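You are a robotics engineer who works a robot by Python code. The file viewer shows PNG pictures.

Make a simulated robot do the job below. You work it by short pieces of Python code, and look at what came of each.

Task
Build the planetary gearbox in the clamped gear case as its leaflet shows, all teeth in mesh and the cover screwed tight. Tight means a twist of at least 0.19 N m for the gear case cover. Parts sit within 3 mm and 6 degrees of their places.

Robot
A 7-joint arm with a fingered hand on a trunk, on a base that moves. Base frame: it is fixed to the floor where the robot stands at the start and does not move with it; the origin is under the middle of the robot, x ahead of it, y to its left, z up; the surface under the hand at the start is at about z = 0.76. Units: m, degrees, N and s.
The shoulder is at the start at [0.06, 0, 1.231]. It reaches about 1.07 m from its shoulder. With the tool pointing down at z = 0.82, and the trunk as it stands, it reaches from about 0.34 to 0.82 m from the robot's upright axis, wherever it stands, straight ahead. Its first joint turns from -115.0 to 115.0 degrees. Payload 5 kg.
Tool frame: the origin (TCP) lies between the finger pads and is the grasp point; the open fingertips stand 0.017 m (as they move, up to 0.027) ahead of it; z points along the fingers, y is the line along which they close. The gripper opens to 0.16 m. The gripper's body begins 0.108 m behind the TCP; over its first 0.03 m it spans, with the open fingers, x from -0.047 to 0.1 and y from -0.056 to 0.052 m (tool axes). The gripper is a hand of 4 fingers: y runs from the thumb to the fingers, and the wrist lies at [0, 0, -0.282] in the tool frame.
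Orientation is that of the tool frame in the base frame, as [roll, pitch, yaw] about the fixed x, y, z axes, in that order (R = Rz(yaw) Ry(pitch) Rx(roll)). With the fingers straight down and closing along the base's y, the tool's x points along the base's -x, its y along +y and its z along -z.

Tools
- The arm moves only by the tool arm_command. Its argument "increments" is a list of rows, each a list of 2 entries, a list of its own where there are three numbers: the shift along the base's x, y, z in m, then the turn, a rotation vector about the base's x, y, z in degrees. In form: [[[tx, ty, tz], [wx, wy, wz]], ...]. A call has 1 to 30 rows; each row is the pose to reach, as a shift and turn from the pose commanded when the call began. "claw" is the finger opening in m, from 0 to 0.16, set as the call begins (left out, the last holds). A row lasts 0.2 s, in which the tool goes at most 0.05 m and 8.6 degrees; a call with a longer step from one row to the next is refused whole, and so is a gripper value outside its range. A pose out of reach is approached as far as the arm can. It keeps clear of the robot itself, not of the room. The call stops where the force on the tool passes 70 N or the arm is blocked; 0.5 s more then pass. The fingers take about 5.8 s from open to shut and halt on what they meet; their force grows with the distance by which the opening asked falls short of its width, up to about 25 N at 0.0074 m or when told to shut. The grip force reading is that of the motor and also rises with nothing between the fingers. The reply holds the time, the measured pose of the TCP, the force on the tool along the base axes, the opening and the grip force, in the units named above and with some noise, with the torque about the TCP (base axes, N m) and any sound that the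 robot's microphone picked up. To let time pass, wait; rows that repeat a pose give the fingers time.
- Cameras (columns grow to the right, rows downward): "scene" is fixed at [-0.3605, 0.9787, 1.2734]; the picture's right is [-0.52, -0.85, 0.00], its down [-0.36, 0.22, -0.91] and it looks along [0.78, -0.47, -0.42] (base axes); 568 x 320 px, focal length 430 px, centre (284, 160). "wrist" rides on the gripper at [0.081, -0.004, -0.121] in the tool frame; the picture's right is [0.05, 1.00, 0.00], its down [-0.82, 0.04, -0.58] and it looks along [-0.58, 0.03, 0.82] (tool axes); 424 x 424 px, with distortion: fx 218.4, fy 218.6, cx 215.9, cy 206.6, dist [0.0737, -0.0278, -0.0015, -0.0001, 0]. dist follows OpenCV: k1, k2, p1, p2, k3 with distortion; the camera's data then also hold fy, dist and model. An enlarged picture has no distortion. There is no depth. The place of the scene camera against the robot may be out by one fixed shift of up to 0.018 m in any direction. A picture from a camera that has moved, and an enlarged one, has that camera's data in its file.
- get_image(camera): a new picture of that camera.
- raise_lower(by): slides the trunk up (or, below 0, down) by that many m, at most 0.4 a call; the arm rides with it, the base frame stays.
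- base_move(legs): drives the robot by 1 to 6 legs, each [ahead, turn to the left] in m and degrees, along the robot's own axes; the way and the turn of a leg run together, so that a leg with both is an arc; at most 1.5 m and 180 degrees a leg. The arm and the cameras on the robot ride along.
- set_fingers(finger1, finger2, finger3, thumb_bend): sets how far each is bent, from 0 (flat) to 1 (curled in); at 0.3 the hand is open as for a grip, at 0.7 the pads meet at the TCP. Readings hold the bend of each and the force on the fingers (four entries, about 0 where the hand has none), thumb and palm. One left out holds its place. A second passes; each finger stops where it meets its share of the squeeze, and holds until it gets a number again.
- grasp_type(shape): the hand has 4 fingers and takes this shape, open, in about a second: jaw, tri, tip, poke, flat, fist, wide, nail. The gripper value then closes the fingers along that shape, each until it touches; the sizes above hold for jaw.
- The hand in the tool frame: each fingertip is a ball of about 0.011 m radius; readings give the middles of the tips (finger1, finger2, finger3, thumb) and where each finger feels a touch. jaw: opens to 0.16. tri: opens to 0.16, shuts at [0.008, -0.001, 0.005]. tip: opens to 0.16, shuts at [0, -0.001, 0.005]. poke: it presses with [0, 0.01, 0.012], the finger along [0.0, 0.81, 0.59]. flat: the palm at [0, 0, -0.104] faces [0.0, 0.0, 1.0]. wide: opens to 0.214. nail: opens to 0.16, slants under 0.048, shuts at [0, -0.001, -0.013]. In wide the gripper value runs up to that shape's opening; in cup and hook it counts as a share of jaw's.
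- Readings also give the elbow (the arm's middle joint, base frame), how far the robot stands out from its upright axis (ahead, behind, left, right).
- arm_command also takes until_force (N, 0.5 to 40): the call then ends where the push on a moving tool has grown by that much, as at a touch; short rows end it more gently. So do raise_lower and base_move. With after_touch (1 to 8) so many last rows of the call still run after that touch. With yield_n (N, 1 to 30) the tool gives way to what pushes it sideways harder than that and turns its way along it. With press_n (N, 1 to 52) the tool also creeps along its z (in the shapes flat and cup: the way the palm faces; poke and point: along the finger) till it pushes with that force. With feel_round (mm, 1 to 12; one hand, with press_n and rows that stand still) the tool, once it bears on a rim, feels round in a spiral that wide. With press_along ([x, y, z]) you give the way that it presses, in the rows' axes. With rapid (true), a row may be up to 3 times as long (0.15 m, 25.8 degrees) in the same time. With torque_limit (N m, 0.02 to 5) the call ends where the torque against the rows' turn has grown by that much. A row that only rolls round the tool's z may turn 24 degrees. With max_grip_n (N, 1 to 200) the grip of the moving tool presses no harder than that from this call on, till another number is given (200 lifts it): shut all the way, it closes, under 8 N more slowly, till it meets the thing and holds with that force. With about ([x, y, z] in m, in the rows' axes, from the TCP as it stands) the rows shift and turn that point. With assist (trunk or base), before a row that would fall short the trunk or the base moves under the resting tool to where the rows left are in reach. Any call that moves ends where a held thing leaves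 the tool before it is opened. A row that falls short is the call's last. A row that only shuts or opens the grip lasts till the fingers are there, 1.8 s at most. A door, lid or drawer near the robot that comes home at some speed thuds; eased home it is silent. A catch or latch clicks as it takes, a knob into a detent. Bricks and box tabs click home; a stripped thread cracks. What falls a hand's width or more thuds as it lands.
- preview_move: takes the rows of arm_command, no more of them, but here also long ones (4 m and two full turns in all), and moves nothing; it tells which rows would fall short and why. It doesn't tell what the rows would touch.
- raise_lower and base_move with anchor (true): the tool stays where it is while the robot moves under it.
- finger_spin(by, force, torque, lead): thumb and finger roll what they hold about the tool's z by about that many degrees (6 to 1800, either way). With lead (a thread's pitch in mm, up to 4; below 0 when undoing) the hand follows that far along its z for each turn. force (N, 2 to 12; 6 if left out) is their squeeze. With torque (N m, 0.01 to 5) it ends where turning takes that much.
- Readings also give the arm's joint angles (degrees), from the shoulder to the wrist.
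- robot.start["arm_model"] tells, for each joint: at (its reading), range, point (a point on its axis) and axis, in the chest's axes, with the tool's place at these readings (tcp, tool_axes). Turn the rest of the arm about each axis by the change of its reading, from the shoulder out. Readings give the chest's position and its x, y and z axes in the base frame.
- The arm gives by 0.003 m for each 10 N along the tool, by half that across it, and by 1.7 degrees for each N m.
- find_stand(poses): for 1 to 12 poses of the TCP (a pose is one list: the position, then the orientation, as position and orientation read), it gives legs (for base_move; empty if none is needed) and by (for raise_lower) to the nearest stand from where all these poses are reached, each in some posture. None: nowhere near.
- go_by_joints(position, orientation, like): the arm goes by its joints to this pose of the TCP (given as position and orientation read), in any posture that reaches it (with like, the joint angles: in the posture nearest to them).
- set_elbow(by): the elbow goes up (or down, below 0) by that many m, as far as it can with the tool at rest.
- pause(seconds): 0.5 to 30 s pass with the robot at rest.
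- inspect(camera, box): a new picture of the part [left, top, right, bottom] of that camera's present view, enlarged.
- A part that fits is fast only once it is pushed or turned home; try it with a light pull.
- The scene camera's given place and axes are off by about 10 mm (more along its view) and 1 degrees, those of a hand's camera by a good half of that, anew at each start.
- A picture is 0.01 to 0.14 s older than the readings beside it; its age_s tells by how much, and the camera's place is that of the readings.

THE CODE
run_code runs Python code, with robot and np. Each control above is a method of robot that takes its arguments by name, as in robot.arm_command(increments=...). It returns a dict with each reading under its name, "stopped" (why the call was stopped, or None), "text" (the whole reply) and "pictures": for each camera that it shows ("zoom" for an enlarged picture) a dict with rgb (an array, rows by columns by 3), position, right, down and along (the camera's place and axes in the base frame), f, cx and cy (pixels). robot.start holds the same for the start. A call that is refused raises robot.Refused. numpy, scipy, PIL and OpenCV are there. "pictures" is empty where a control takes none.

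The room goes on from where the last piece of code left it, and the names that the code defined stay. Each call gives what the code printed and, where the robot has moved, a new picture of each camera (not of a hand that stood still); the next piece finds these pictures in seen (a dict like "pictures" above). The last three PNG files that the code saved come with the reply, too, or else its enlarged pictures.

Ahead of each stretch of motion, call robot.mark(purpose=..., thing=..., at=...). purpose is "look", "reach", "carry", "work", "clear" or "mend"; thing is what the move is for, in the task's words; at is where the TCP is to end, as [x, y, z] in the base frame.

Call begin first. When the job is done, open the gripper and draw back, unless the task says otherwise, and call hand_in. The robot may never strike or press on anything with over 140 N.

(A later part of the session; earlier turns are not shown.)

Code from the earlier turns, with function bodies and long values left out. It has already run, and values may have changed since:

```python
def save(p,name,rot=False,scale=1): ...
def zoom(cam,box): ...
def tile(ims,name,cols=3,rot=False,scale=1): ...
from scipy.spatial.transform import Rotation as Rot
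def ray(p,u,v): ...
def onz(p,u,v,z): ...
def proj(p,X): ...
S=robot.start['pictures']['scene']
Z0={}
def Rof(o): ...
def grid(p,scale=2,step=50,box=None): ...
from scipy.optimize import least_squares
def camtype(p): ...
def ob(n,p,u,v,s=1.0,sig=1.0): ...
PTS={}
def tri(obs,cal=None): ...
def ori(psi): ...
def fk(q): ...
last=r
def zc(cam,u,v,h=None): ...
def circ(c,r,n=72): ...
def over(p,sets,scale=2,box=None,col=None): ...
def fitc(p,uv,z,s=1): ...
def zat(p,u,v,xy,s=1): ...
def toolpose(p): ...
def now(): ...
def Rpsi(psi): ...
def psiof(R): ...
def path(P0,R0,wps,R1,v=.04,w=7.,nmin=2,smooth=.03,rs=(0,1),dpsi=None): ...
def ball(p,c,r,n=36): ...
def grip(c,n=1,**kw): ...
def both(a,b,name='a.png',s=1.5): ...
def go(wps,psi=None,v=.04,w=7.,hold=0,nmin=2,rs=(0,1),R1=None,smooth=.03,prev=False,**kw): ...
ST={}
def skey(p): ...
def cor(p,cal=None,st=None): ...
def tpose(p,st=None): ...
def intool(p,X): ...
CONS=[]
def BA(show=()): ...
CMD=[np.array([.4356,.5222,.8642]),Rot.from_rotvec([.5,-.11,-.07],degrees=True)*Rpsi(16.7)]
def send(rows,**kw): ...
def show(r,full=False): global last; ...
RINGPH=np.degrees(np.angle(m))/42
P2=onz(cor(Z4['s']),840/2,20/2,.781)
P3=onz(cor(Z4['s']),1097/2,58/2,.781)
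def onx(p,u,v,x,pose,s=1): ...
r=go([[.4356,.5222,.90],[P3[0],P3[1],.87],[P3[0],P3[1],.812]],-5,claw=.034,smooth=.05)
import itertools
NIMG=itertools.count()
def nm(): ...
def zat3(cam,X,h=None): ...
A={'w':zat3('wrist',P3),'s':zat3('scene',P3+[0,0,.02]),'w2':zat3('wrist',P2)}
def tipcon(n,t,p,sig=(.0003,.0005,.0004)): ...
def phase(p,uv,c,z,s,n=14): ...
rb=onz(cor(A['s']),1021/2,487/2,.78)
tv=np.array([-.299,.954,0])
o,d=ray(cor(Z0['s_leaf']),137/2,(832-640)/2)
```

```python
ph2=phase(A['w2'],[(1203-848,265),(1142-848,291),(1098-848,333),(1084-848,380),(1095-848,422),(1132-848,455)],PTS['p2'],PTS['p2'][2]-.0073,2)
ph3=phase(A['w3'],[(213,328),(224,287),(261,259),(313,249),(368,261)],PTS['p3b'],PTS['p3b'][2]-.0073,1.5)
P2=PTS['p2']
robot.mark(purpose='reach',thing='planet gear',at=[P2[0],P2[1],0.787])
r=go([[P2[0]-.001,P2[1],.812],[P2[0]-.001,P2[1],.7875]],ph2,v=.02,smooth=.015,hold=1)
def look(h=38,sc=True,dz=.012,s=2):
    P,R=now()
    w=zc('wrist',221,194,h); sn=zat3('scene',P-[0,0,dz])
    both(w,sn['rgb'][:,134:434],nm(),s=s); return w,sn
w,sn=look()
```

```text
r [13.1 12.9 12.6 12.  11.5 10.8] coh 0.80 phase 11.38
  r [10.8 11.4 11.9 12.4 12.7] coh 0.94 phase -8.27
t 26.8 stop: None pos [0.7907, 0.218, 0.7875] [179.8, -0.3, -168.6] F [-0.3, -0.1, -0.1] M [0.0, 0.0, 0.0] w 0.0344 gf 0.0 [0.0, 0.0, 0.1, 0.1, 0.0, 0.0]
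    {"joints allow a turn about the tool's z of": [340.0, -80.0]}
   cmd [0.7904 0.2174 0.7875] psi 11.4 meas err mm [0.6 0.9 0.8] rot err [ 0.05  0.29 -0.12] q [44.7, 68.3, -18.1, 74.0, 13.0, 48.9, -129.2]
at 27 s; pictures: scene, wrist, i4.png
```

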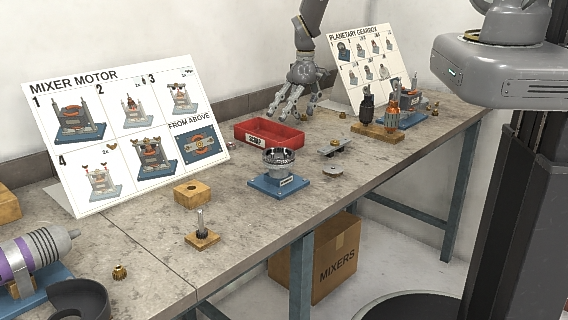

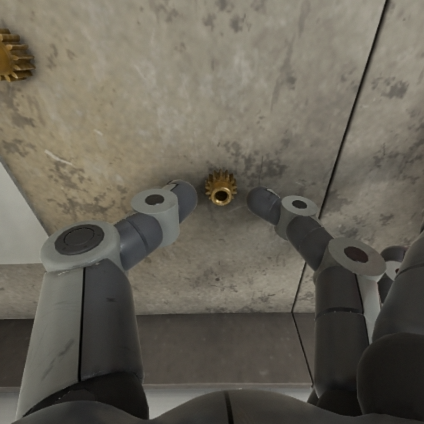

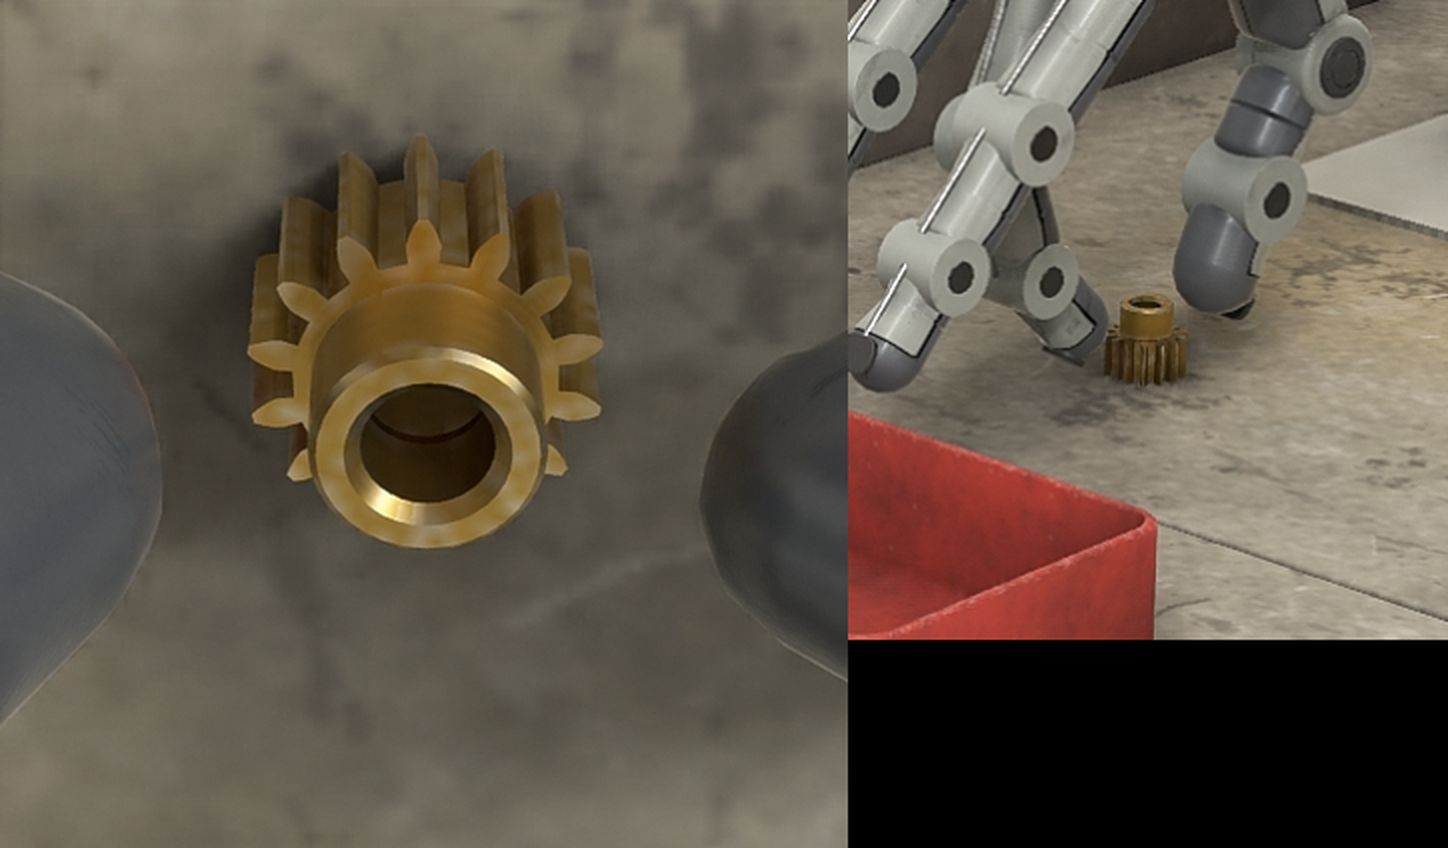

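```python
ob('p2',w,428,454,2)
BA(('p2',))
print('hub top in tool',intool(w,PTS['p2'])*1e3, tpose(w)[0])
top=[(424,221),(503,234),(569,278),(603,343),(601,410),(564,470),(342,238),(279,285),(248,350),(252,416),(291,476)]
bot=[(421,136),(497,150),(558,191),(344,153),(286,197)]
for dz in (.008,.009,.010):
    c,rr,e=fitc(w,top,PTS['p2'][2]-dz,2); print(dz,(c-PTS['p2'])*1e3,rr,e); phase(w,top,c,c[2],2)
for dz in (.020,.021,.022): phase(w,bot,PTS['p2'],PTS['p2'][2]-dz,2)
```

```text
scene [-0.0051  0.0066 -0.0088 -0.0145 -0.0056 -0.0129] [0.0017 0.002  0.0018 0.0019 0.0014 0.0013]
wrist [-0.0033 -0.0014 -0.002  -0.0039 -0.0035 -0.0082] [0.0006 0.0005 0.0006 0.0022 0.0022 0.0018] cost 17.5 n 95
p2 [0.7913 0.2182 0.781 ] [0.0008 0.0006 0.0009] maxres 0.3
hub top in tool [-0.1764  0.1686  7.7256] [0.7912 0.218  0.7888]
0.008 [-0.557  -0.1599 -8.    ] 0.011737572511634431 6.05915958970994e-05
  r [11.6 11.7 11.8 11.8 11.8 11.7 11.7 11.8 11.8 11.8 11.7] coh 1.00 phase -9.57
0.009 [ 0.0163  0.0126 -9.    ] 0.011822812143175192 6.103161919013749e-05
  r [11.7 11.8 11.9 11.9 11.9 11.7 11.8 11.9 11.9 11.9 11.8] coh 1.00 phase -9.57
0.01 [  0.5897   0.1851 -10.    ] 0.011908051774715949 6.147164248316908e-05
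  r [11.8 11.9 12.  12.  12.  11.8 11.9 12.  12.  11.9 11.8] coh 1.00 phase -9.57
  r [12.3 12.3 12.2 12.4 12.2] coh 0.90 phase -9.60
  r [11.9 11.9 12.  11.9 11.9] coh 0.99 phase -9.63
  r [11.4 11.5 11.7 11.5 11.7] coh 0.96 phase -9.65
at 27 s; pictures: none, as the robot has not moved
```

```python
r=go(CMD[0]+[0,0,-.003],psiof(CMD[1])+4.8,claw=.028)
r=grip(0,max_grip_n=8)
w,sn=look()
```

```text
t 27.7 stop: None pos [0.7916, 0.2179, 0.7851] [179.9, -0.3, -163.9] F [-0.1, -0.1, -0.5] M [0.0, 0.0, -0.01] w 0.0277 gf 0.0 [0.0, 0.0, 0.0, 0.0, 0.0, 0.1]
    {"joints allow a turn about the tool's z of": [340.0, -70.0]}
   cmd [0.7904 0.2174 0.7845] psi 16.2 meas err mm [1.4 0.2 0.7] rot err [ 0.03  0.22 -0.3 ] q [45.5, 68.5, -17.0, 73.7, 11.6, 48.4, -132.8]
t 29.0 stop: None pos [0.7897, 0.2164, 0.7854] [179.8, -0.2, -164.0] F [-0.1, 0.3, 1.9] M [0.06, -0.01, 0.0] w 0.0127 gf 4.7 [0.0, 5.6, 0.1, 0.0, 3.7, 0.0]
    {'mean force': [-0.13, 0.21, 1.01], 'touch': [None, [0.0005, 0.0091, 0.0114], None, [0.0006, -0.0091, 0.0058]], "joints allow a turn about the tool's z of": [340.0, -70.0]}
   tips [[0.0309, 0.1152, -0.0087], [0.0001, 0.015, 0.0061], [-0.0295, 0.1144, -0.007], [0.0002, -0.019, 0.0043]]
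at 29 s; pictures: scene, wrist, i5.png
```

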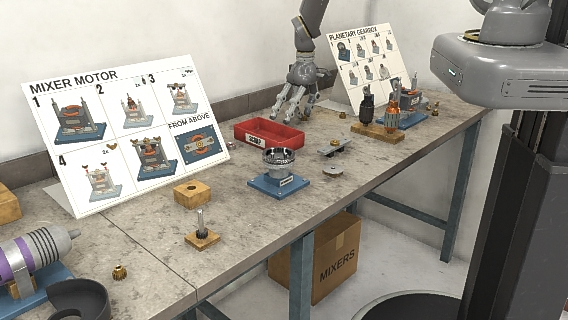

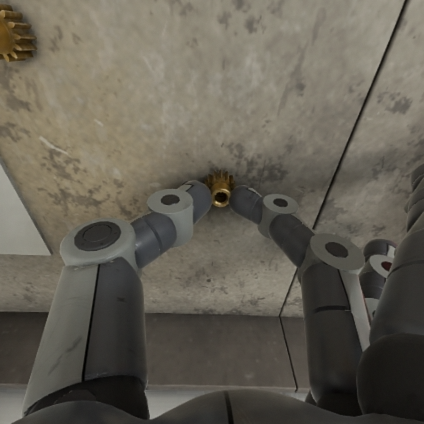

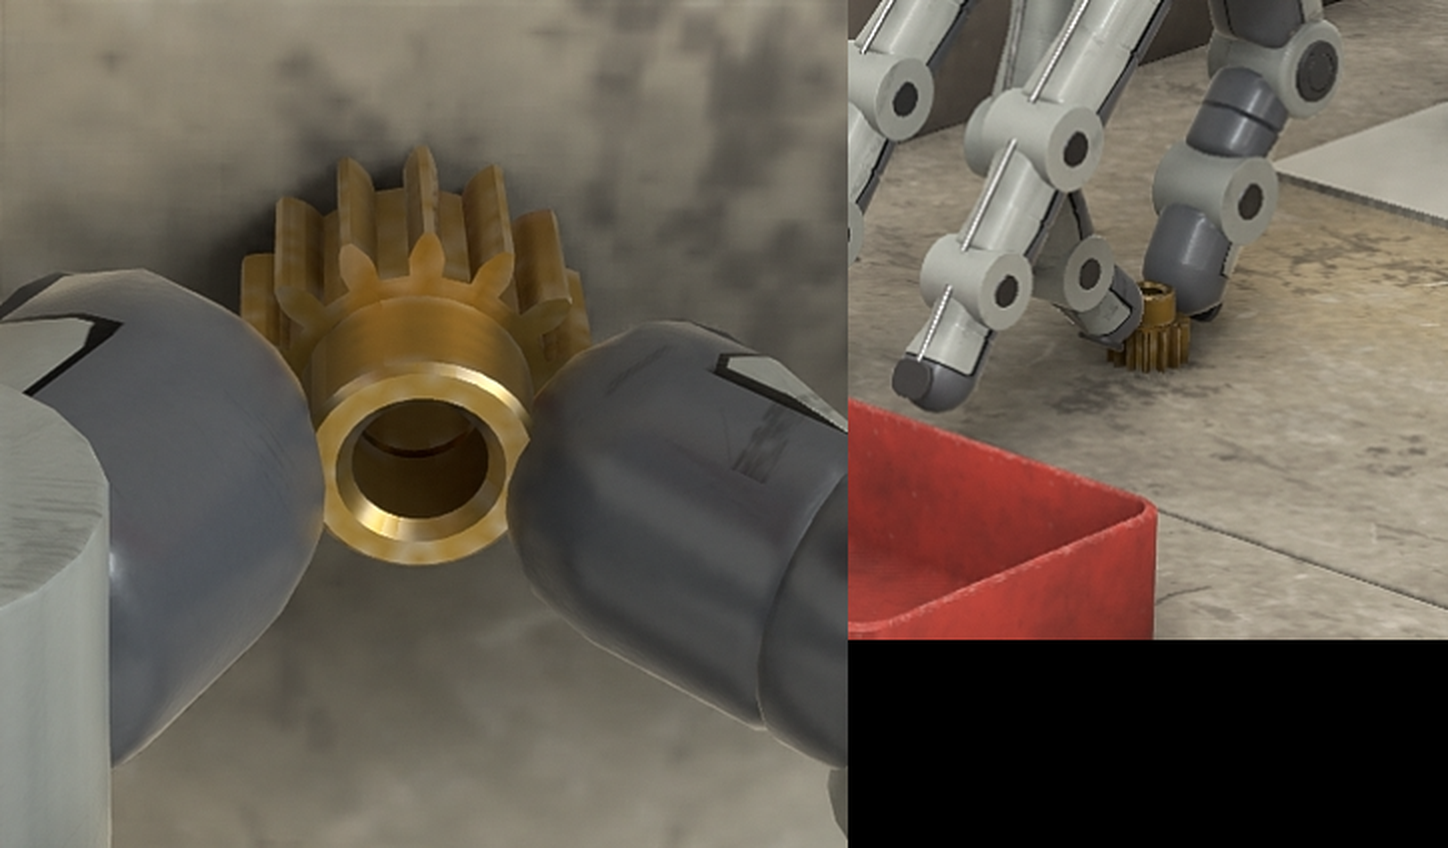

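```python
robot.mark(purpose='carry',thing='planet gear',at=[0.4556,0.529,0.864])
r=go(CMD[0]+[0,0,.006],v=.003,hold=1)
w,sn=look()
```

```text
t 30.5 stop: None pos [0.7924, 0.2184, 0.7906] [179.9, -0.3, -164.0] F [1.2, -0.2, -0.6] M [0.03, -0.02, 0.04] w 0.0108 gf 8.2 [0.0, 7.0, 0.0, 0.0, 6.8, 0.0]
    {'touch': [None, [0.0008, 0.0072, 0.007], None, [-0.0002, -0.0079, 0.0059]], "joints allow a turn about the tool's z of": [340.0, -70.0]}
   cmd [0.7904 0.2174 0.7905] psi 16.2 meas err mm [1.7 0.6 0.5] rot err [-0.08  0.08 -0.37] q [45.4, 67.8, -17.1, 74.0, 11.3, 48.8, -132.8]
at 30 s; pictures: scene, wrist, i6.png
```

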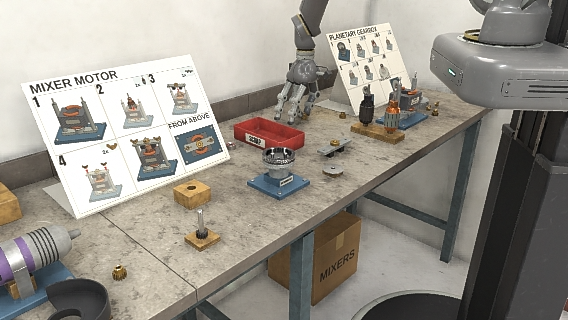

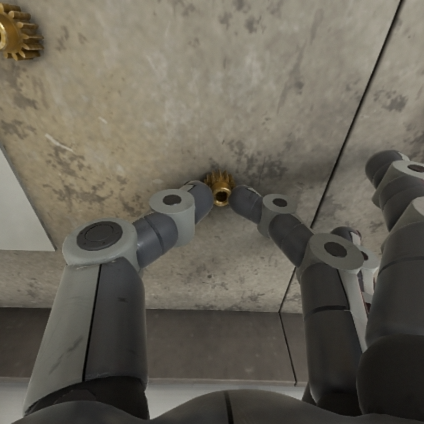

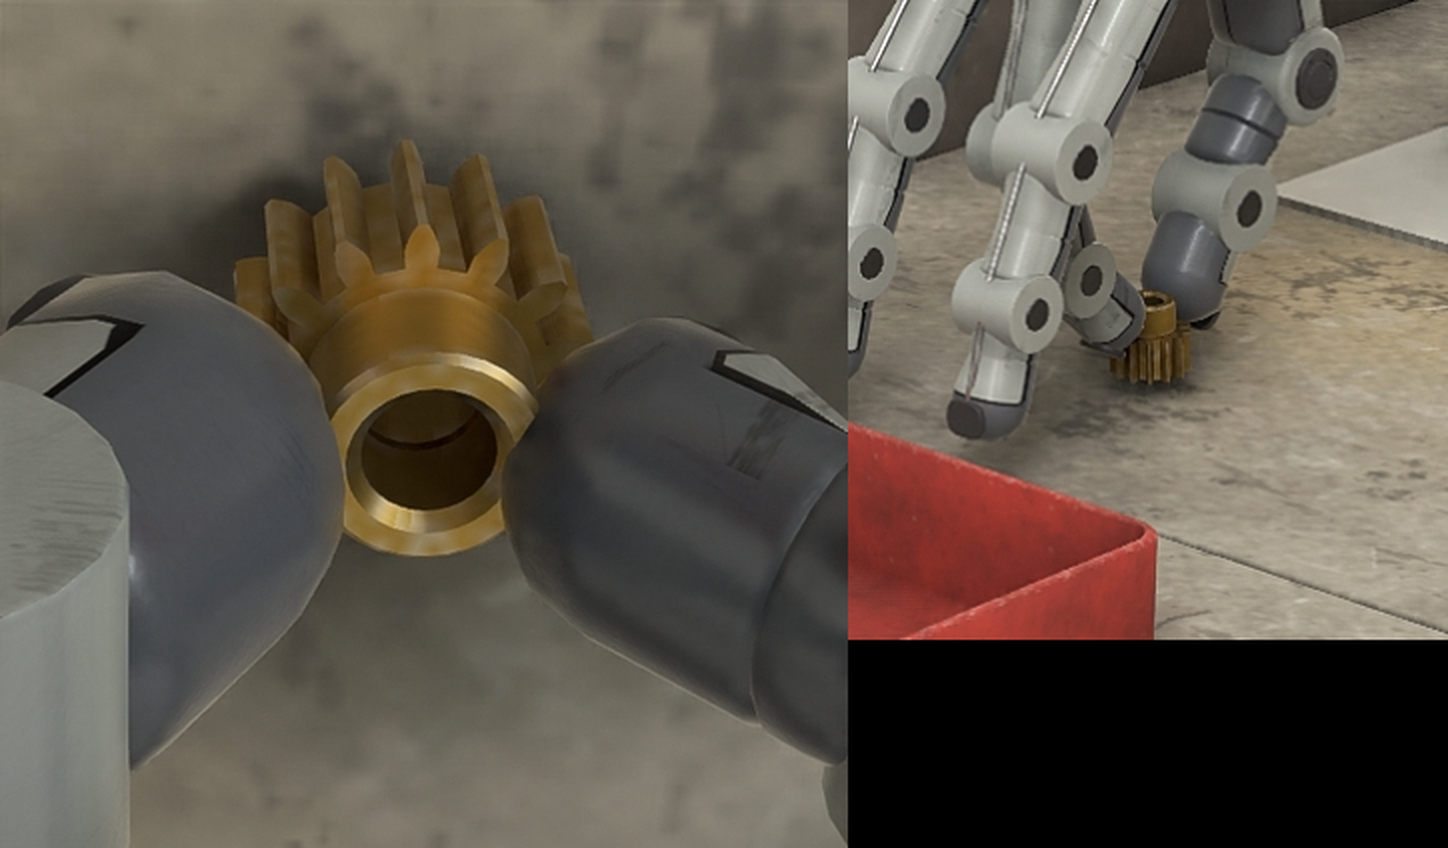

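```python
PITCH=360/14
def pmodel(x,k,depth):
    # x: hub top (tool, m), tilt rotvec x,y (rad), phase (deg from tool +x toward +y)
    R=Rot.from_rotvec([x[3],x[4],0])
    if k is None: return x[:3]+R.apply([0,0,depth])
    a=np.radians(x[5]+k*PITCH); r=.01182 if depth<.015 else .0119
    return x[:3]+R.apply([r*np.cos(a),r*np.sin(a),depth])
def pfit(w,hub,top,bot,s=2,z0=.006,sz=.001,up=False):
    P,R=tpose(w); q=cor(w)
    L=[(None,0,hub)]+[(k,.009,uv) for k,uv in top.items()]+[(k,.021,uv) for k,uv in bot.items()]
    def res(x):
        X=np.array([pmodel(x,k,d) for k,d,_ in L])@R.T+P
        e=(proj(q,X)*s-np.array([l[2] for l in L]));e[0]*=2
        return np.r_[e.ravel()/1.2,(x[2]-z0)/sz]
    so=least_squares(res,[0,0,z0,0,0,0],x_scale=[.001,.001,.001,.01,.01,1]);x=so.x
    sd=np.sqrt(np.diag(np.linalg.inv(so.jac.T@so.jac)))
    print('hub top mm',np.round(x[:3]*1e3,2),'tilt',np.round(np.degrees(x[3:5]),1),'phase %.1f'%x[5],'bottom',np.round(pmodel(x,None,.021)*1e3,2),'rms %.2f'%np.sqrt(np.mean(so.fun**2)),'sd',np.round(sd[:3]*1e3,2),np.round(np.degrees(sd[3:5]),1))
    return x
X=pfit(w,(429,463),{0:(423,225),1:(503,239),2:(567,285),-1:(339,241),-2:(275,288)},{0:(404,140),1:(482,154),2:(541,196),-1:(328,156),-2:(268,200)})
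print(last['fingertips'])
```

```text
hub top mm [0.46 0.18 5.72] tilt [ 4.6 -0.1] phase -2.0 bottom [ 0.44 -1.49 26.65] rms 0.95 sd [0.23 0.04 0.38] [0.2 0.3]
[[0.03, 0.0959, 0.0027], [0.0001, 0.015, 0.0061], [-0.0294, 0.0957, 0.0034], [0.0005, -0.0179, 0.0039]]
at 30 s; pictures: none, as the robot has not moved
```

```python
QC=np.mean([PTS[k] for k in ('qNR','qFR','qFL','qNL')],0); print(QC)
TH=16.45
def ptarget(x,theta,ztop,psi_near,C=None,dph=0,g=None):
    C=QC if C is None else C
    pin=np.r_[C[:2]+.021*np.array([np.cos(np.radians(theta)),np.sin(np.radians(theta))]),ztop]
    phi=3*(RINGPH if g is None else g)-2*theta+dph
    Rp=Rot.from_rotvec([x[3],x[4],0])*Rot.from_euler('z',x[5],degrees=True)   # planet frame in tool; x = a tooth
    c=[Rpsi(phi+k*PITCH)*Rp.inv() for k in range(14)]
    R=min(c,key=lambda R:abs((psiof(R)-psi_near+180)%360-180))
    return pin-R.apply(x[:3]),R
Pt,Rt=ptarget(X,TH,.879,16); print(Pt,psiof(Rt))
c=CMD[0]
r=go([[c[0],c[1],.87],[Pt[0],Pt[1],.91],Pt],R1=Rt,v=.035,smooth=.04,hold=1)
w=zc('wrist',221,182,52); sn=zc('scene',276,150); both(w,sn['rgb'][:,134:434],nm(),s=2)
```

```text
[0.4356 0.5231 0.8537]
[0.4565 0.5287 0.8847] 27.250520675586532
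t 34.8 stop: None pos [0.4581, 0.5307, 0.8852] [175.5, -0.3, -152.5] F [-0.2, 0.5, 0.1] M [-0.03, 0.0, 0.0] w 0.0108 gf 8.1 [0.1, 6.9, 0.1, 0.0, 6.9, 0.0]
    {'touch': [None, [0.0012, 0.0065, 0.0074], None, [0.0005, -0.0079, 0.0058]], "joints allow a turn about the tool's z of": [340.0, -130.0]}
   cmd [0.4565 0.5287 0.8847] psi 27.3 meas err mm [1.5 1.7 0.4] rot err [-0.12  0.21  0.17] q [4.3, 37.3, -11.1, 121.9, 22.9, 26.8, -108.5]
at 35 s; pictures: scene, wrist, i7.png
```

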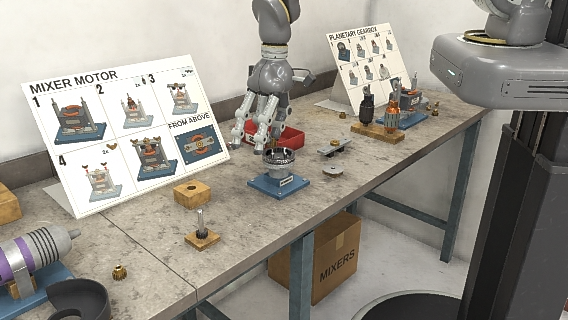

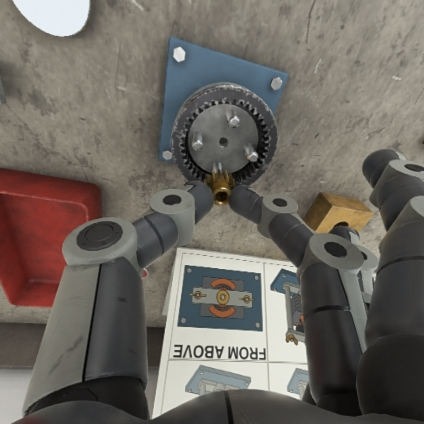

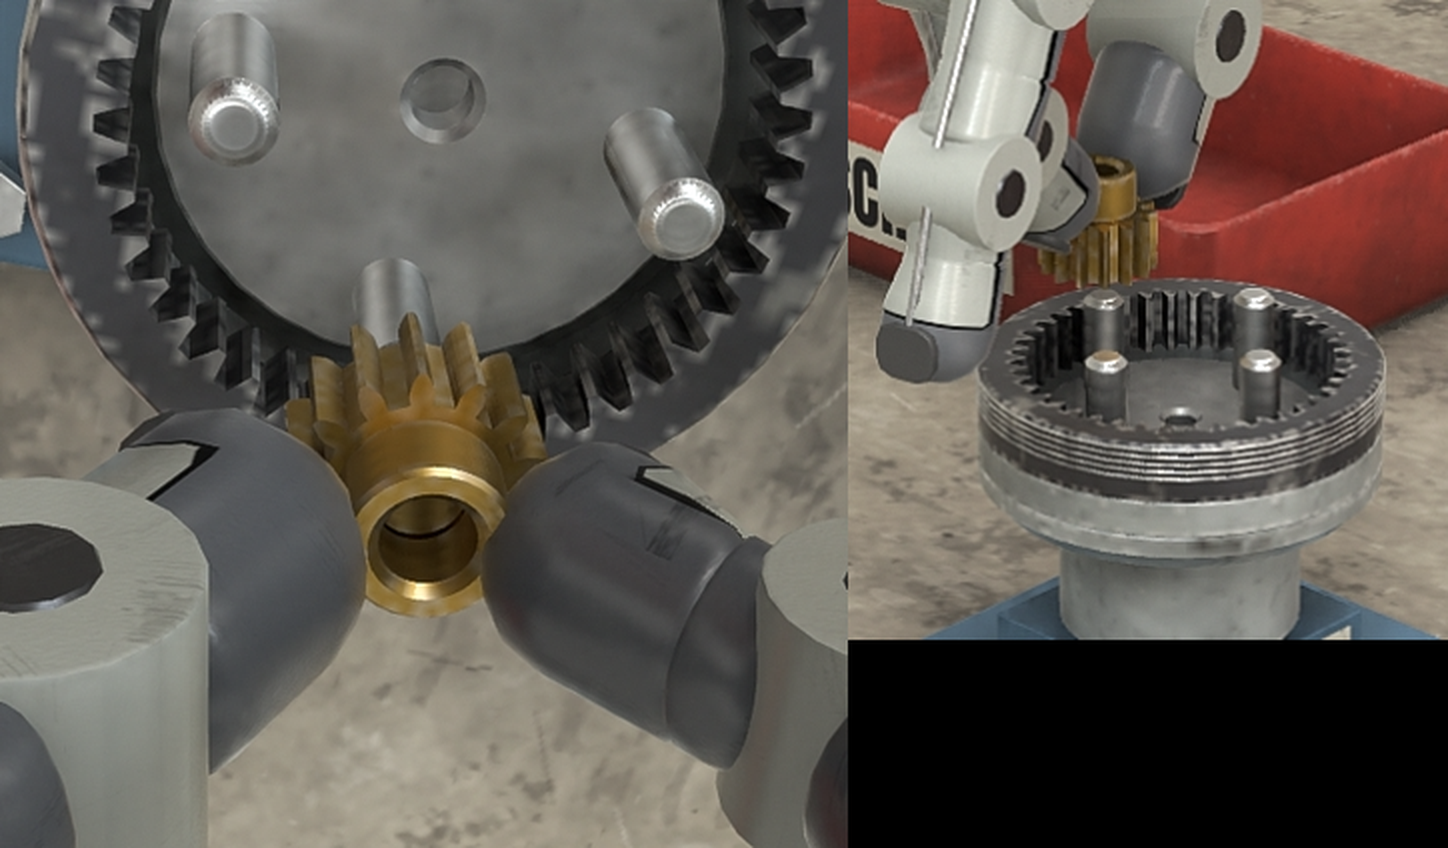

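```python
def locate(obs,s=2):
    p0=obs[0][0];k=skey(p0)
    def res(x):
        return np.r_[np.ravel([(proj(cor(p,st={k:x}),PTS[n] if isinstance(n,str) else n)[0]*s-uv)/1.5 for p,n,uv in obs]),x/np.array([.0006]*3+[.0015]*3)]
    so=least_squares(res,np.zeros(6),x_scale=.001);ST[k]=so.x
    P,R=tpose(p0);print('station',np.round(so.x*1e3,1),'res',np.round(so.fun[:-6],1),'tool-CMD mm',np.round((P-CMD[0])*1e3,2))
def pworld(w,x):
    P,R=tpose(w); t=P+R@x[:3]; b=P+R@pmodel(x,None,.021); d=R@(pmodel(x,0,.021)-pmodel(x,None,.021))
    ph=np.degrees(np.arctan2(d[1],d[0]))%PITCH
    print('top',t,'bottom',b,'phase %.1f'%ph); return t,b,ph
locate([(w,'qFR',(234,128)),(w,'qNL',(684,224)),(w,'qC',(443,100))])
X=pfit(w,(427,548),{0:(422,374),1:(481,384),2:(527,419),-1:(361,386),-2:(314,421)},{0:(409,313),1:(465,323),2:(508,353),-1:(353,324),-2:(309,356)},z0=.0057,sz=.0004)
t,b,ph=pworld(w,X); print('pin',PTS['qFL'],'want',(3*RINGPH-2*TH)%PITCH)
save(over(sn,[circ(t,.0075,24),circ(b,.0118,28),circ(PTS['qFL'],.002,8)],scale=5,box=(210,60,330,180)),nm())
```

```text
station [ 0.6 -0.4  0.3 -0.1 -0.5 -0.7] res [-0.4 -0.5 -0.1  0.9  0.2 -0.2] tool-CMD mm [2.04 0.94 0.59]
hub top mm [0.44 0.09 5.83] tilt [ 4.7 -0.3] phase -2.0 bottom [ 0.33 -1.62 26.76] rms 0.73 sd [0.2  0.05 0.33] [0.3 0.3]
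top [0.4578 0.5299 0.8795] bottom [0.4579 0.5299 0.8585] phase 3.6
pin [0.4556 0.5291 0.8539] want 3.5624892813056412
at 35 s; pictures: i8.png
```

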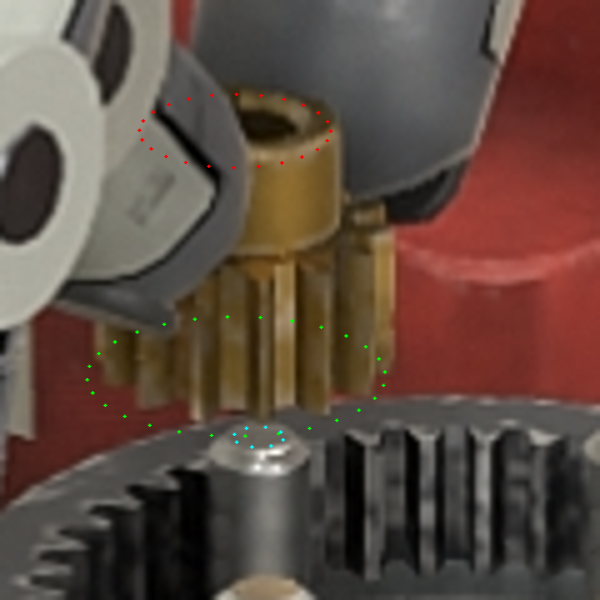

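```python
c=CMD[0]+[-.0016,-.0005,0]
r=go([c+[0,0,-.002],[c[0],c[1],.8662]],v=.003,smooth=.001,until_force=2.5)
w=zc('wrist',221,182,52); sn=zc('scene',276,150); both(w,sn['rgb'][:,134:434],nm(),s=2)
```

```text
t 37.0 stop: None pos [0.4564, 0.5284, 0.866] [175.5, -0.3, -152.7] F [0.2, -0.6, 0.2] M [0.01, -0.03, -0.04] w 0.0108 gf 8.1 [0.0, 7.0, 0.1, 0.0, 7.1, 0.0]
    {'touch': [None, [0.0006, 0.0074, 0.007], None, [0.0, -0.0082, 0.0057]], "joints allow a turn about the tool's z of": [340.0, -140.0]}
   cmd [0.4549 0.5282 0.8662] psi 27.3 meas err mm [ 1.4 -0.3 -0.7] rot err [-0.16  0.18  0.12] q [5.9, 39.5, -9.2, 121.9, 24.6, 23.9, -108.9]
at 37 s; pictures: scene, wrist, i9.png
```

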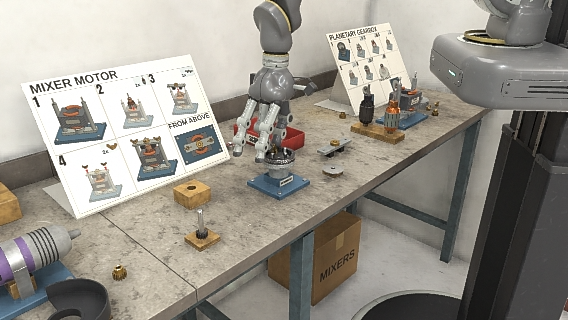

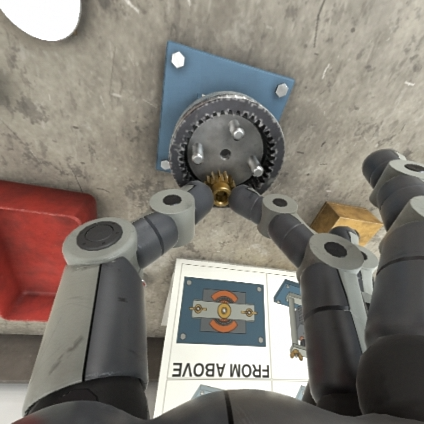

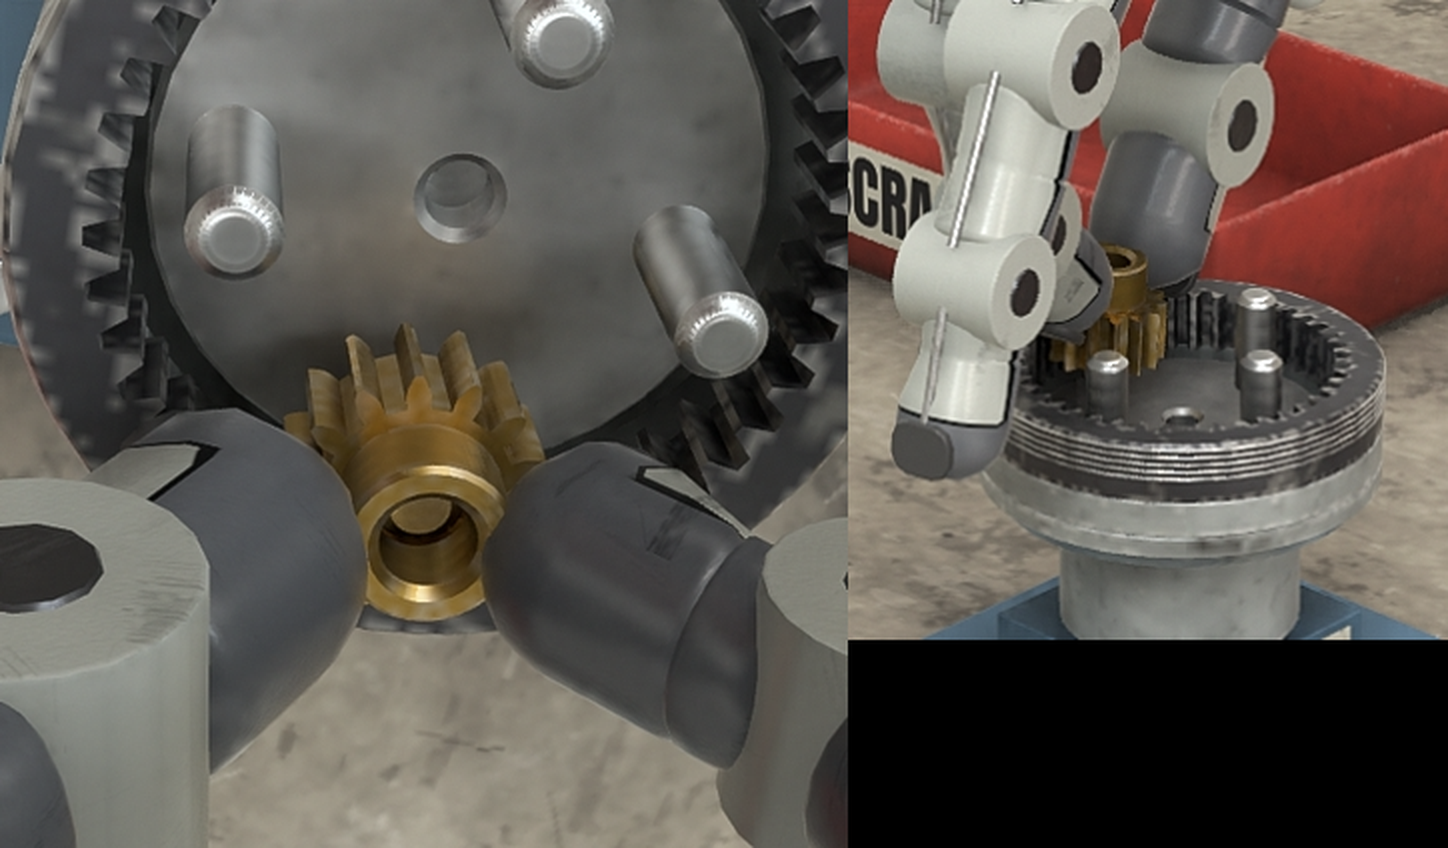

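```python
robot.mark(purpose='clear',thing='planet gear',at=CMD[0].tolist())
r=grip(.021)
w=zc('wrist',221,172,52); sn=zc('scene',276,150); both(w,sn['rgb'][:,134:434],nm(),s=2)
```

```text
t 38.3 stop: None pos [0.4564, 0.5286, 0.8662] [175.5, -0.3, -152.7] F [0.2, -0.4, 0.0] M [0.03, 0.0, -0.02] w 0.0201 gf 0.2 [0.0, 0.0, 0.0, 0.1, 0.1, 0.0]
    {'mean force': [0.07, -0.05, 0.14], "joints allow a turn about the tool's z of": [340.0, -140.0]}
   tips [[0.0301, 0.0971, 0.003], [0.0001, 0.0208, 0.0077], [-0.0302, 0.0955, 0.0034], [0.0001, -0.0232, 0.0043]]
at 38 s; pictures: scene, wrist, i10.png
```

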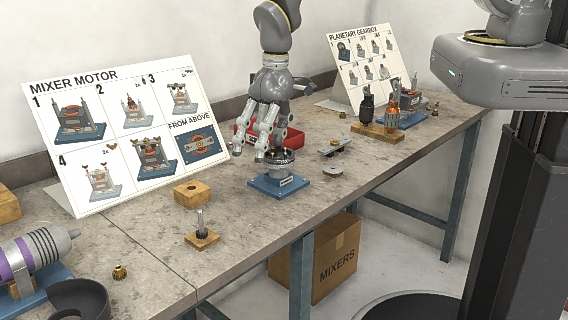

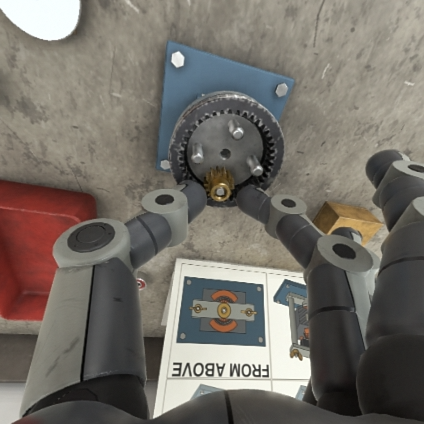

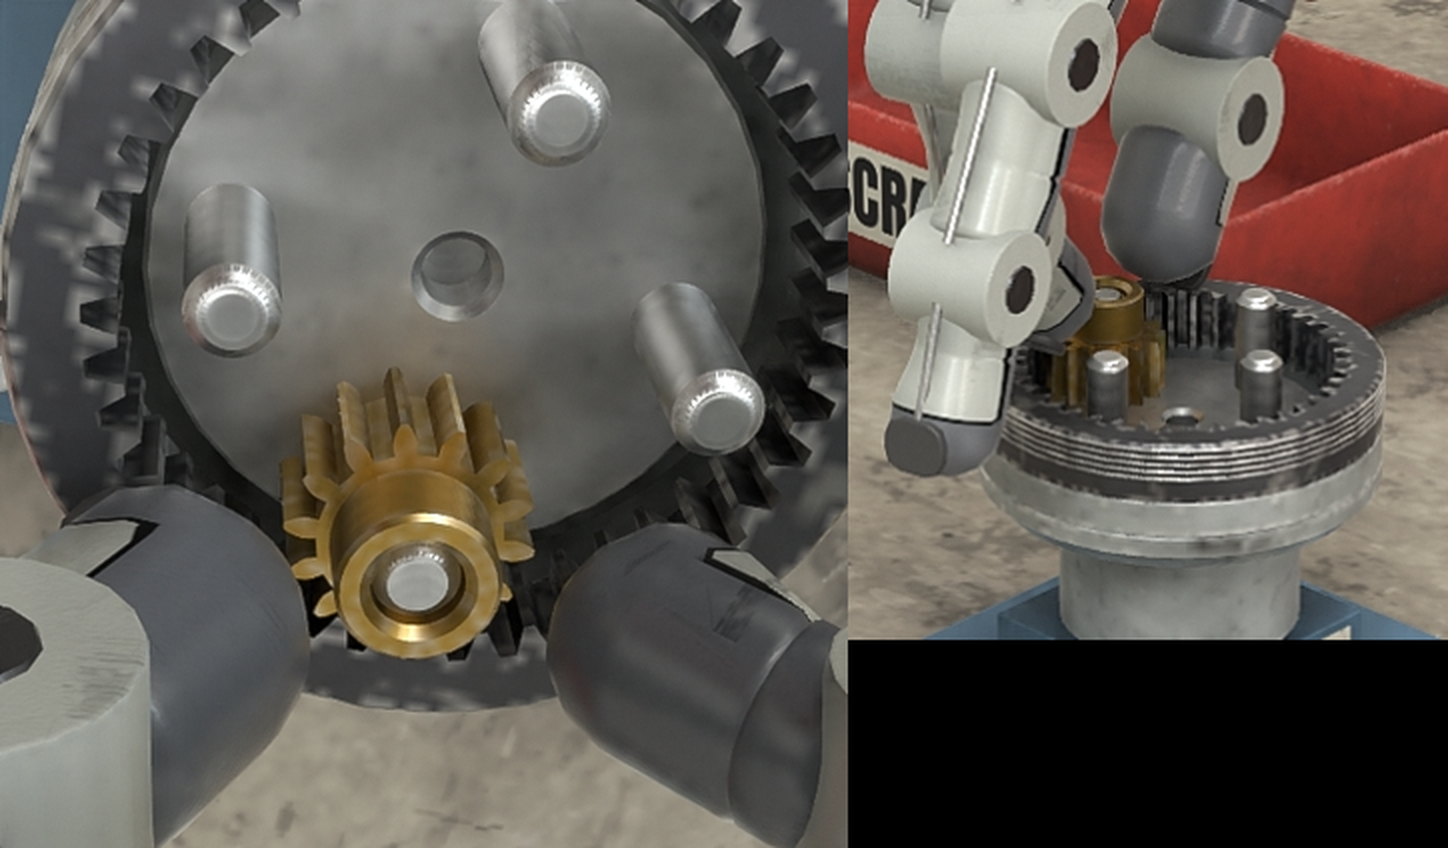

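```python
P3=PTS['p3b']
ph3=phase(A['w3'],[(213,328),(224,287),(261,259),(313,249),(368,261)],P3,P3[2]-.009,1.5)
psi=ph3-PITCH; print(P3,psi); assert -40<psi<-25
robot.mark(purpose='reach',thing='planet gear',at=[P3[0],P3[1],0.785])
c=CMD[0]
r=go([[c[0],c[1],.905],[P3[0]-.0015,P3[1],.88],[P3[0]-.0015,P3[1],.806]],psi,claw=.03,smooth=.05,rs=(.03,.85),hold=1)
w,sn=look()
save(zoom('scene',[290,50,400,130]),nm(),scale=1.5)
```

```text
r [11.4 11.4 11.2 11.4 11.4] coh 0.96 phase -3.36
[0.7449 0.0875 0.7815] -29.07086232376685
t 42.5 stop: None pos [0.7437, 0.0892, 0.8061] [179.7, -0.1, 150.9] F [-0.3, -0.1, 0.0] M [0.02, -0.01, 0.01] w 0.0288 gf 0.1 [0.0, 0.0, 0.1, 0.0, 0.0, 0.1]
    {"joints allow a turn about the tool's z of": [320.0, -110.0]}
   cmd [0.7434 0.0875 0.806 ] psi -29.1 meas err mm [ 0.8  0.6 -0. ] rot err [ 0.18  0.06 -0.14] q [50.4, 64.3, -26.1, 84.1, 25.6, 47.2, -109.8]
at 43 s; pictures: scene, wrist, i11.png, i12.png
```

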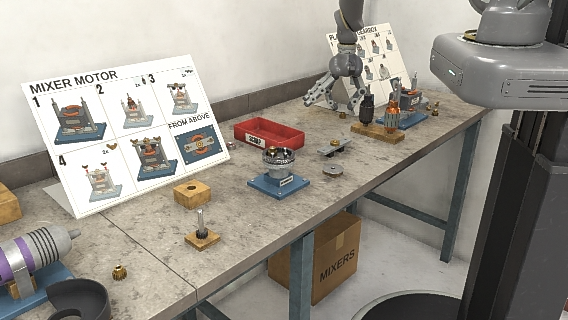

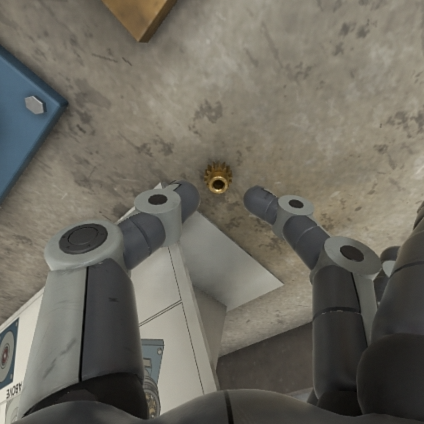

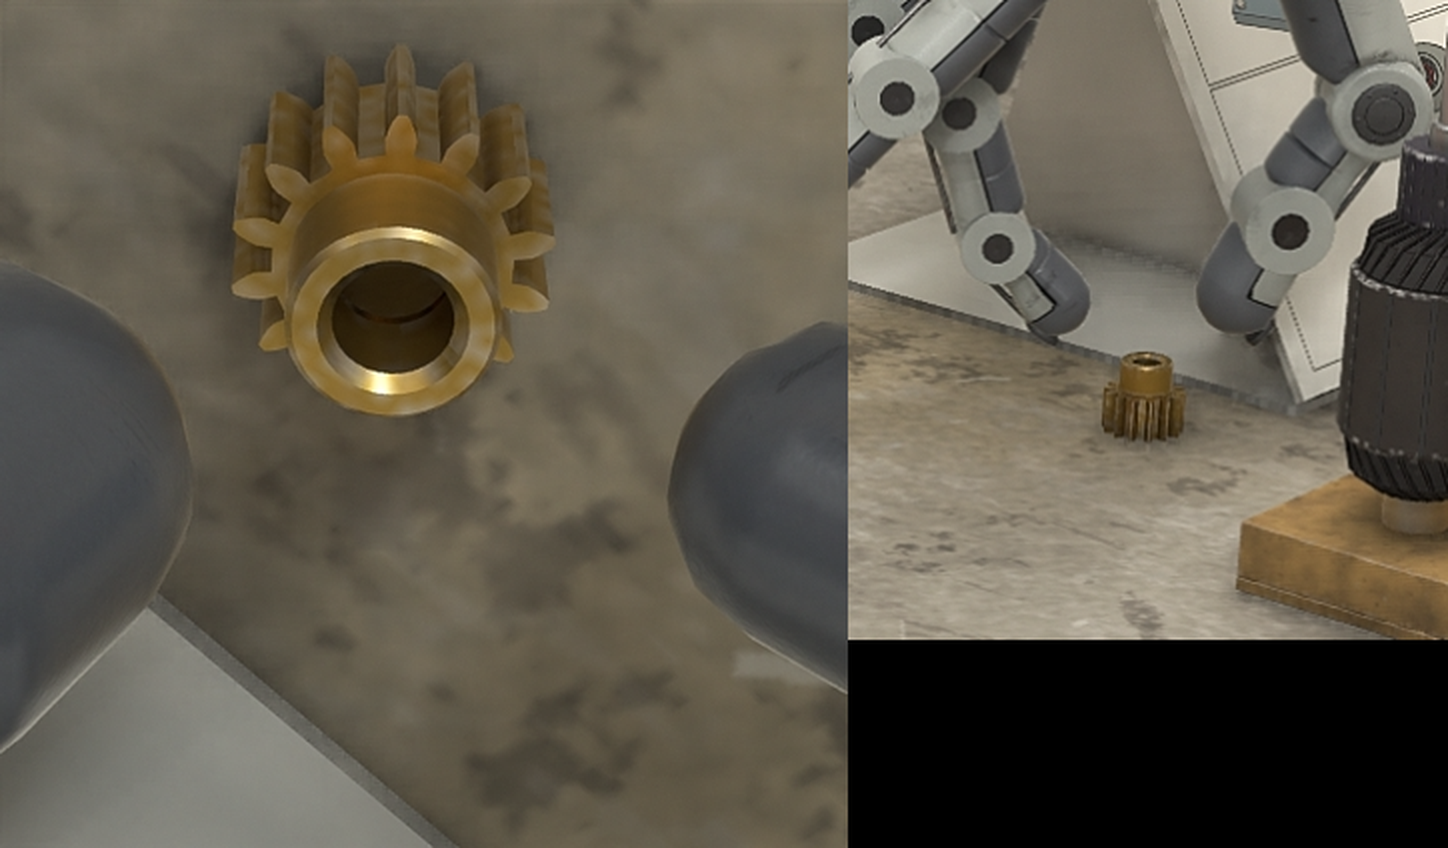

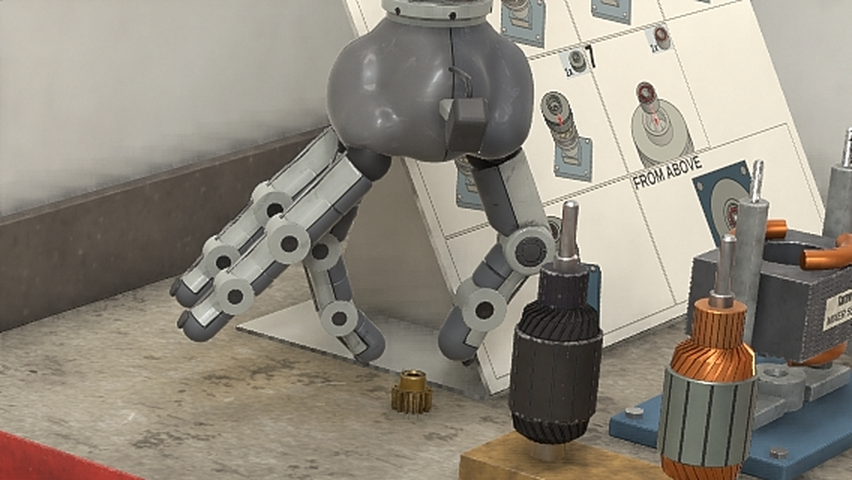

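```python
ob('p3b',w,393,326,2)
BA(('p3b',))
h=intool(w,PTS['p3b']); print(h*1e3)
X=pfit(w,(393,326),{0:(403,116),1:(474,134),2:(530,179),3:(555,241),4:(549,305),-1:(327,128),-2:(268,169),-3:(234,228),-4:(233,291)},{0:(401,45),1:(470,62),2:(521,103),-1:(331,55),-2:(275,93)},z0=h[2],sz=.0003)
def pickpose(w,X,zt=.0052):
    P,R=tpose(w); return CMD[0]+R@(X[:3]-[0,-.0002,zt]), psiof(CMD[1])-X[5]
Pt,psi=pickpose(w,X); print(Pt,psi)
assert .783<Pt[2]<.789
r=go(Pt,psi,v=.008,until_force=3)
w,sn=look(s=1.5)
```

```text
scene [-0.0056  0.0055 -0.0091 -0.0155 -0.0049 -0.0134] [0.0017 0.002  0.0018 0.0018 0.0014 0.0012]
wrist [-0.0031 -0.0014 -0.0023 -0.003  -0.0037 -0.0078] [0.0006 0.0005 0.0006 0.0022 0.0022 0.0017] cost 21.2 n 97
p3b [0.7451 0.0864 0.7806] [0.0009 0.0008 0.0012] maxres 0.5
[-0.8704 -1.7192 25.2036]
hub top mm [-1.27 -1.74 25.67] tilt [-0.1 -0.1] phase -0.8 bottom [-1.31 -1.7  46.67] rms 1.05 sd [0.13 0.03 0.23] [0.2 0.2]
[0.7438 0.0857 0.7855] -28.309410308668443
t 43.9 stop: None pos [0.7437, 0.087, 0.7858] [179.8, -0.2, 151.4] F [-0.5, -1.1, -0.2] M [0.0, 0.02, -0.01] w 0.0288 gf 0.0 [0.0, 0.0, 0.1, 0.1, 0.1, 0.0]
    {"joints allow a turn about the tool's z of": [310.0, -110.0]}
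   cmd [0.7438 0.0857 0.7855] psi -28.3 meas err mm [0.5 0.9 0.8] rot err [ 0.22  0.   -0.39] q [51.4, 66.6, -25.0, 82.8, 26.2, 45.9, -110.1]
at 44 s; pictures: scene, wrist, i13.png
```

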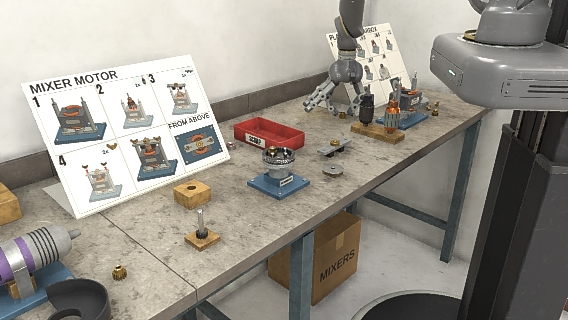

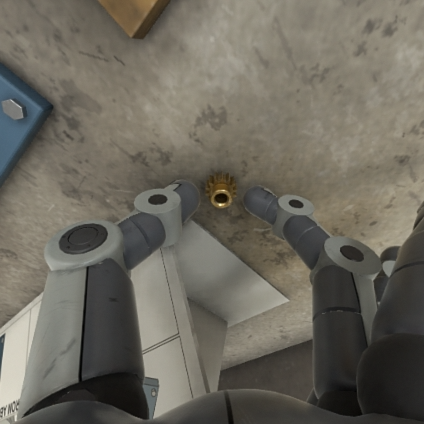

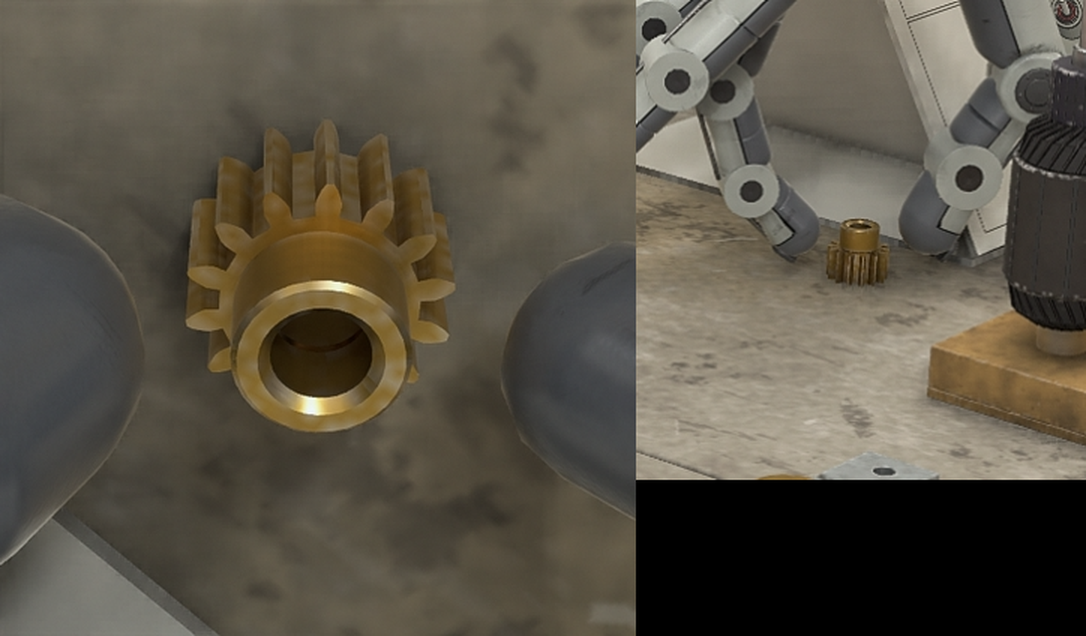

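```python
r=grip(0,n=3,max_grip_n=8)
assert r['finger_force']>4
XN=np.array([.0004,0,.0054,np.radians(3.5),0,-1.])
Pt,Rt=ptarget(XN,TH+180,.880,0); print(Pt,psiof(Rt))
robot.mark(purpose='carry',thing='planet gear',at=[Pt[0],Pt[1],0.866])
c=CMD[0]
Pt=Pt-[.0012,.0005,0]
r=go([[c[0],c[1],.87],[Pt[0],Pt[1],.915],Pt],R1=Rt,v=.035,smooth=.04,hold=1,rs=(.15,.95))
def look2(v=182,s=2):
    w=zc('wrist',221,v,52); sn=zc('scene',278,150); both(w,sn['rgb'][:,134:434],nm(),s=s); return w,sn
w,sn=look2(192)
```

```text
t 45.8 stop: None pos [0.7446, 0.0863, 0.7872] [179.8, -0.1, 151.4] F [-0.1, 0.7, 1.0] M [0.04, -0.02, -0.01] w 0.0107 gf 8.1 [0.0, 7.7, 0.0, 0.1, 6.5, 0.0]
    {'mean force': [0.01, 0.03, 0.58], 'touch': [None, [-0.0008, 0.008, 0.0085], None, [-0.0005, -0.0079, 0.0058]], "joints allow a turn about the tool's z of": [310.0, -110.0]}
   tips [[0.0299, 0.1061, -0.0005], [-0.0003, 0.0134, 0.0063], [-0.03, 0.1059, -0.0008], [-0.0009, -0.0181, 0.0044]]
[0.4159 0.5169 0.8854] 2.5624892813056697
t 50.5 stop: None pos [0.4145, 0.5175, 0.8854] [176.6, -0.4, -177.8] F [0.5, 0.1, -0.7] M [-0.02, -0.01, 0.0] w 0.0107 gf 7.7 [0.0, 7.3, 0.0, 0.0, 7.1, 0.1]
    {'touch': [None, [-0.0004, 0.0073, 0.0074], None, [-0.0002, -0.0078, 0.0059]], "joints allow a turn about the tool's z of": [310.0, -170.0]}
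   cmd [0.4147 0.5164 0.8854] psi 2.6 meas err mm [-0.   0.4 -0.1] rot err [-0.15  0.2  -0.44] q [-4.7, 34.8, -16.1, 129.6, 34.3, 21.3, -87.7]
at 51 s; pictures: scene, wrist, i14.png
```

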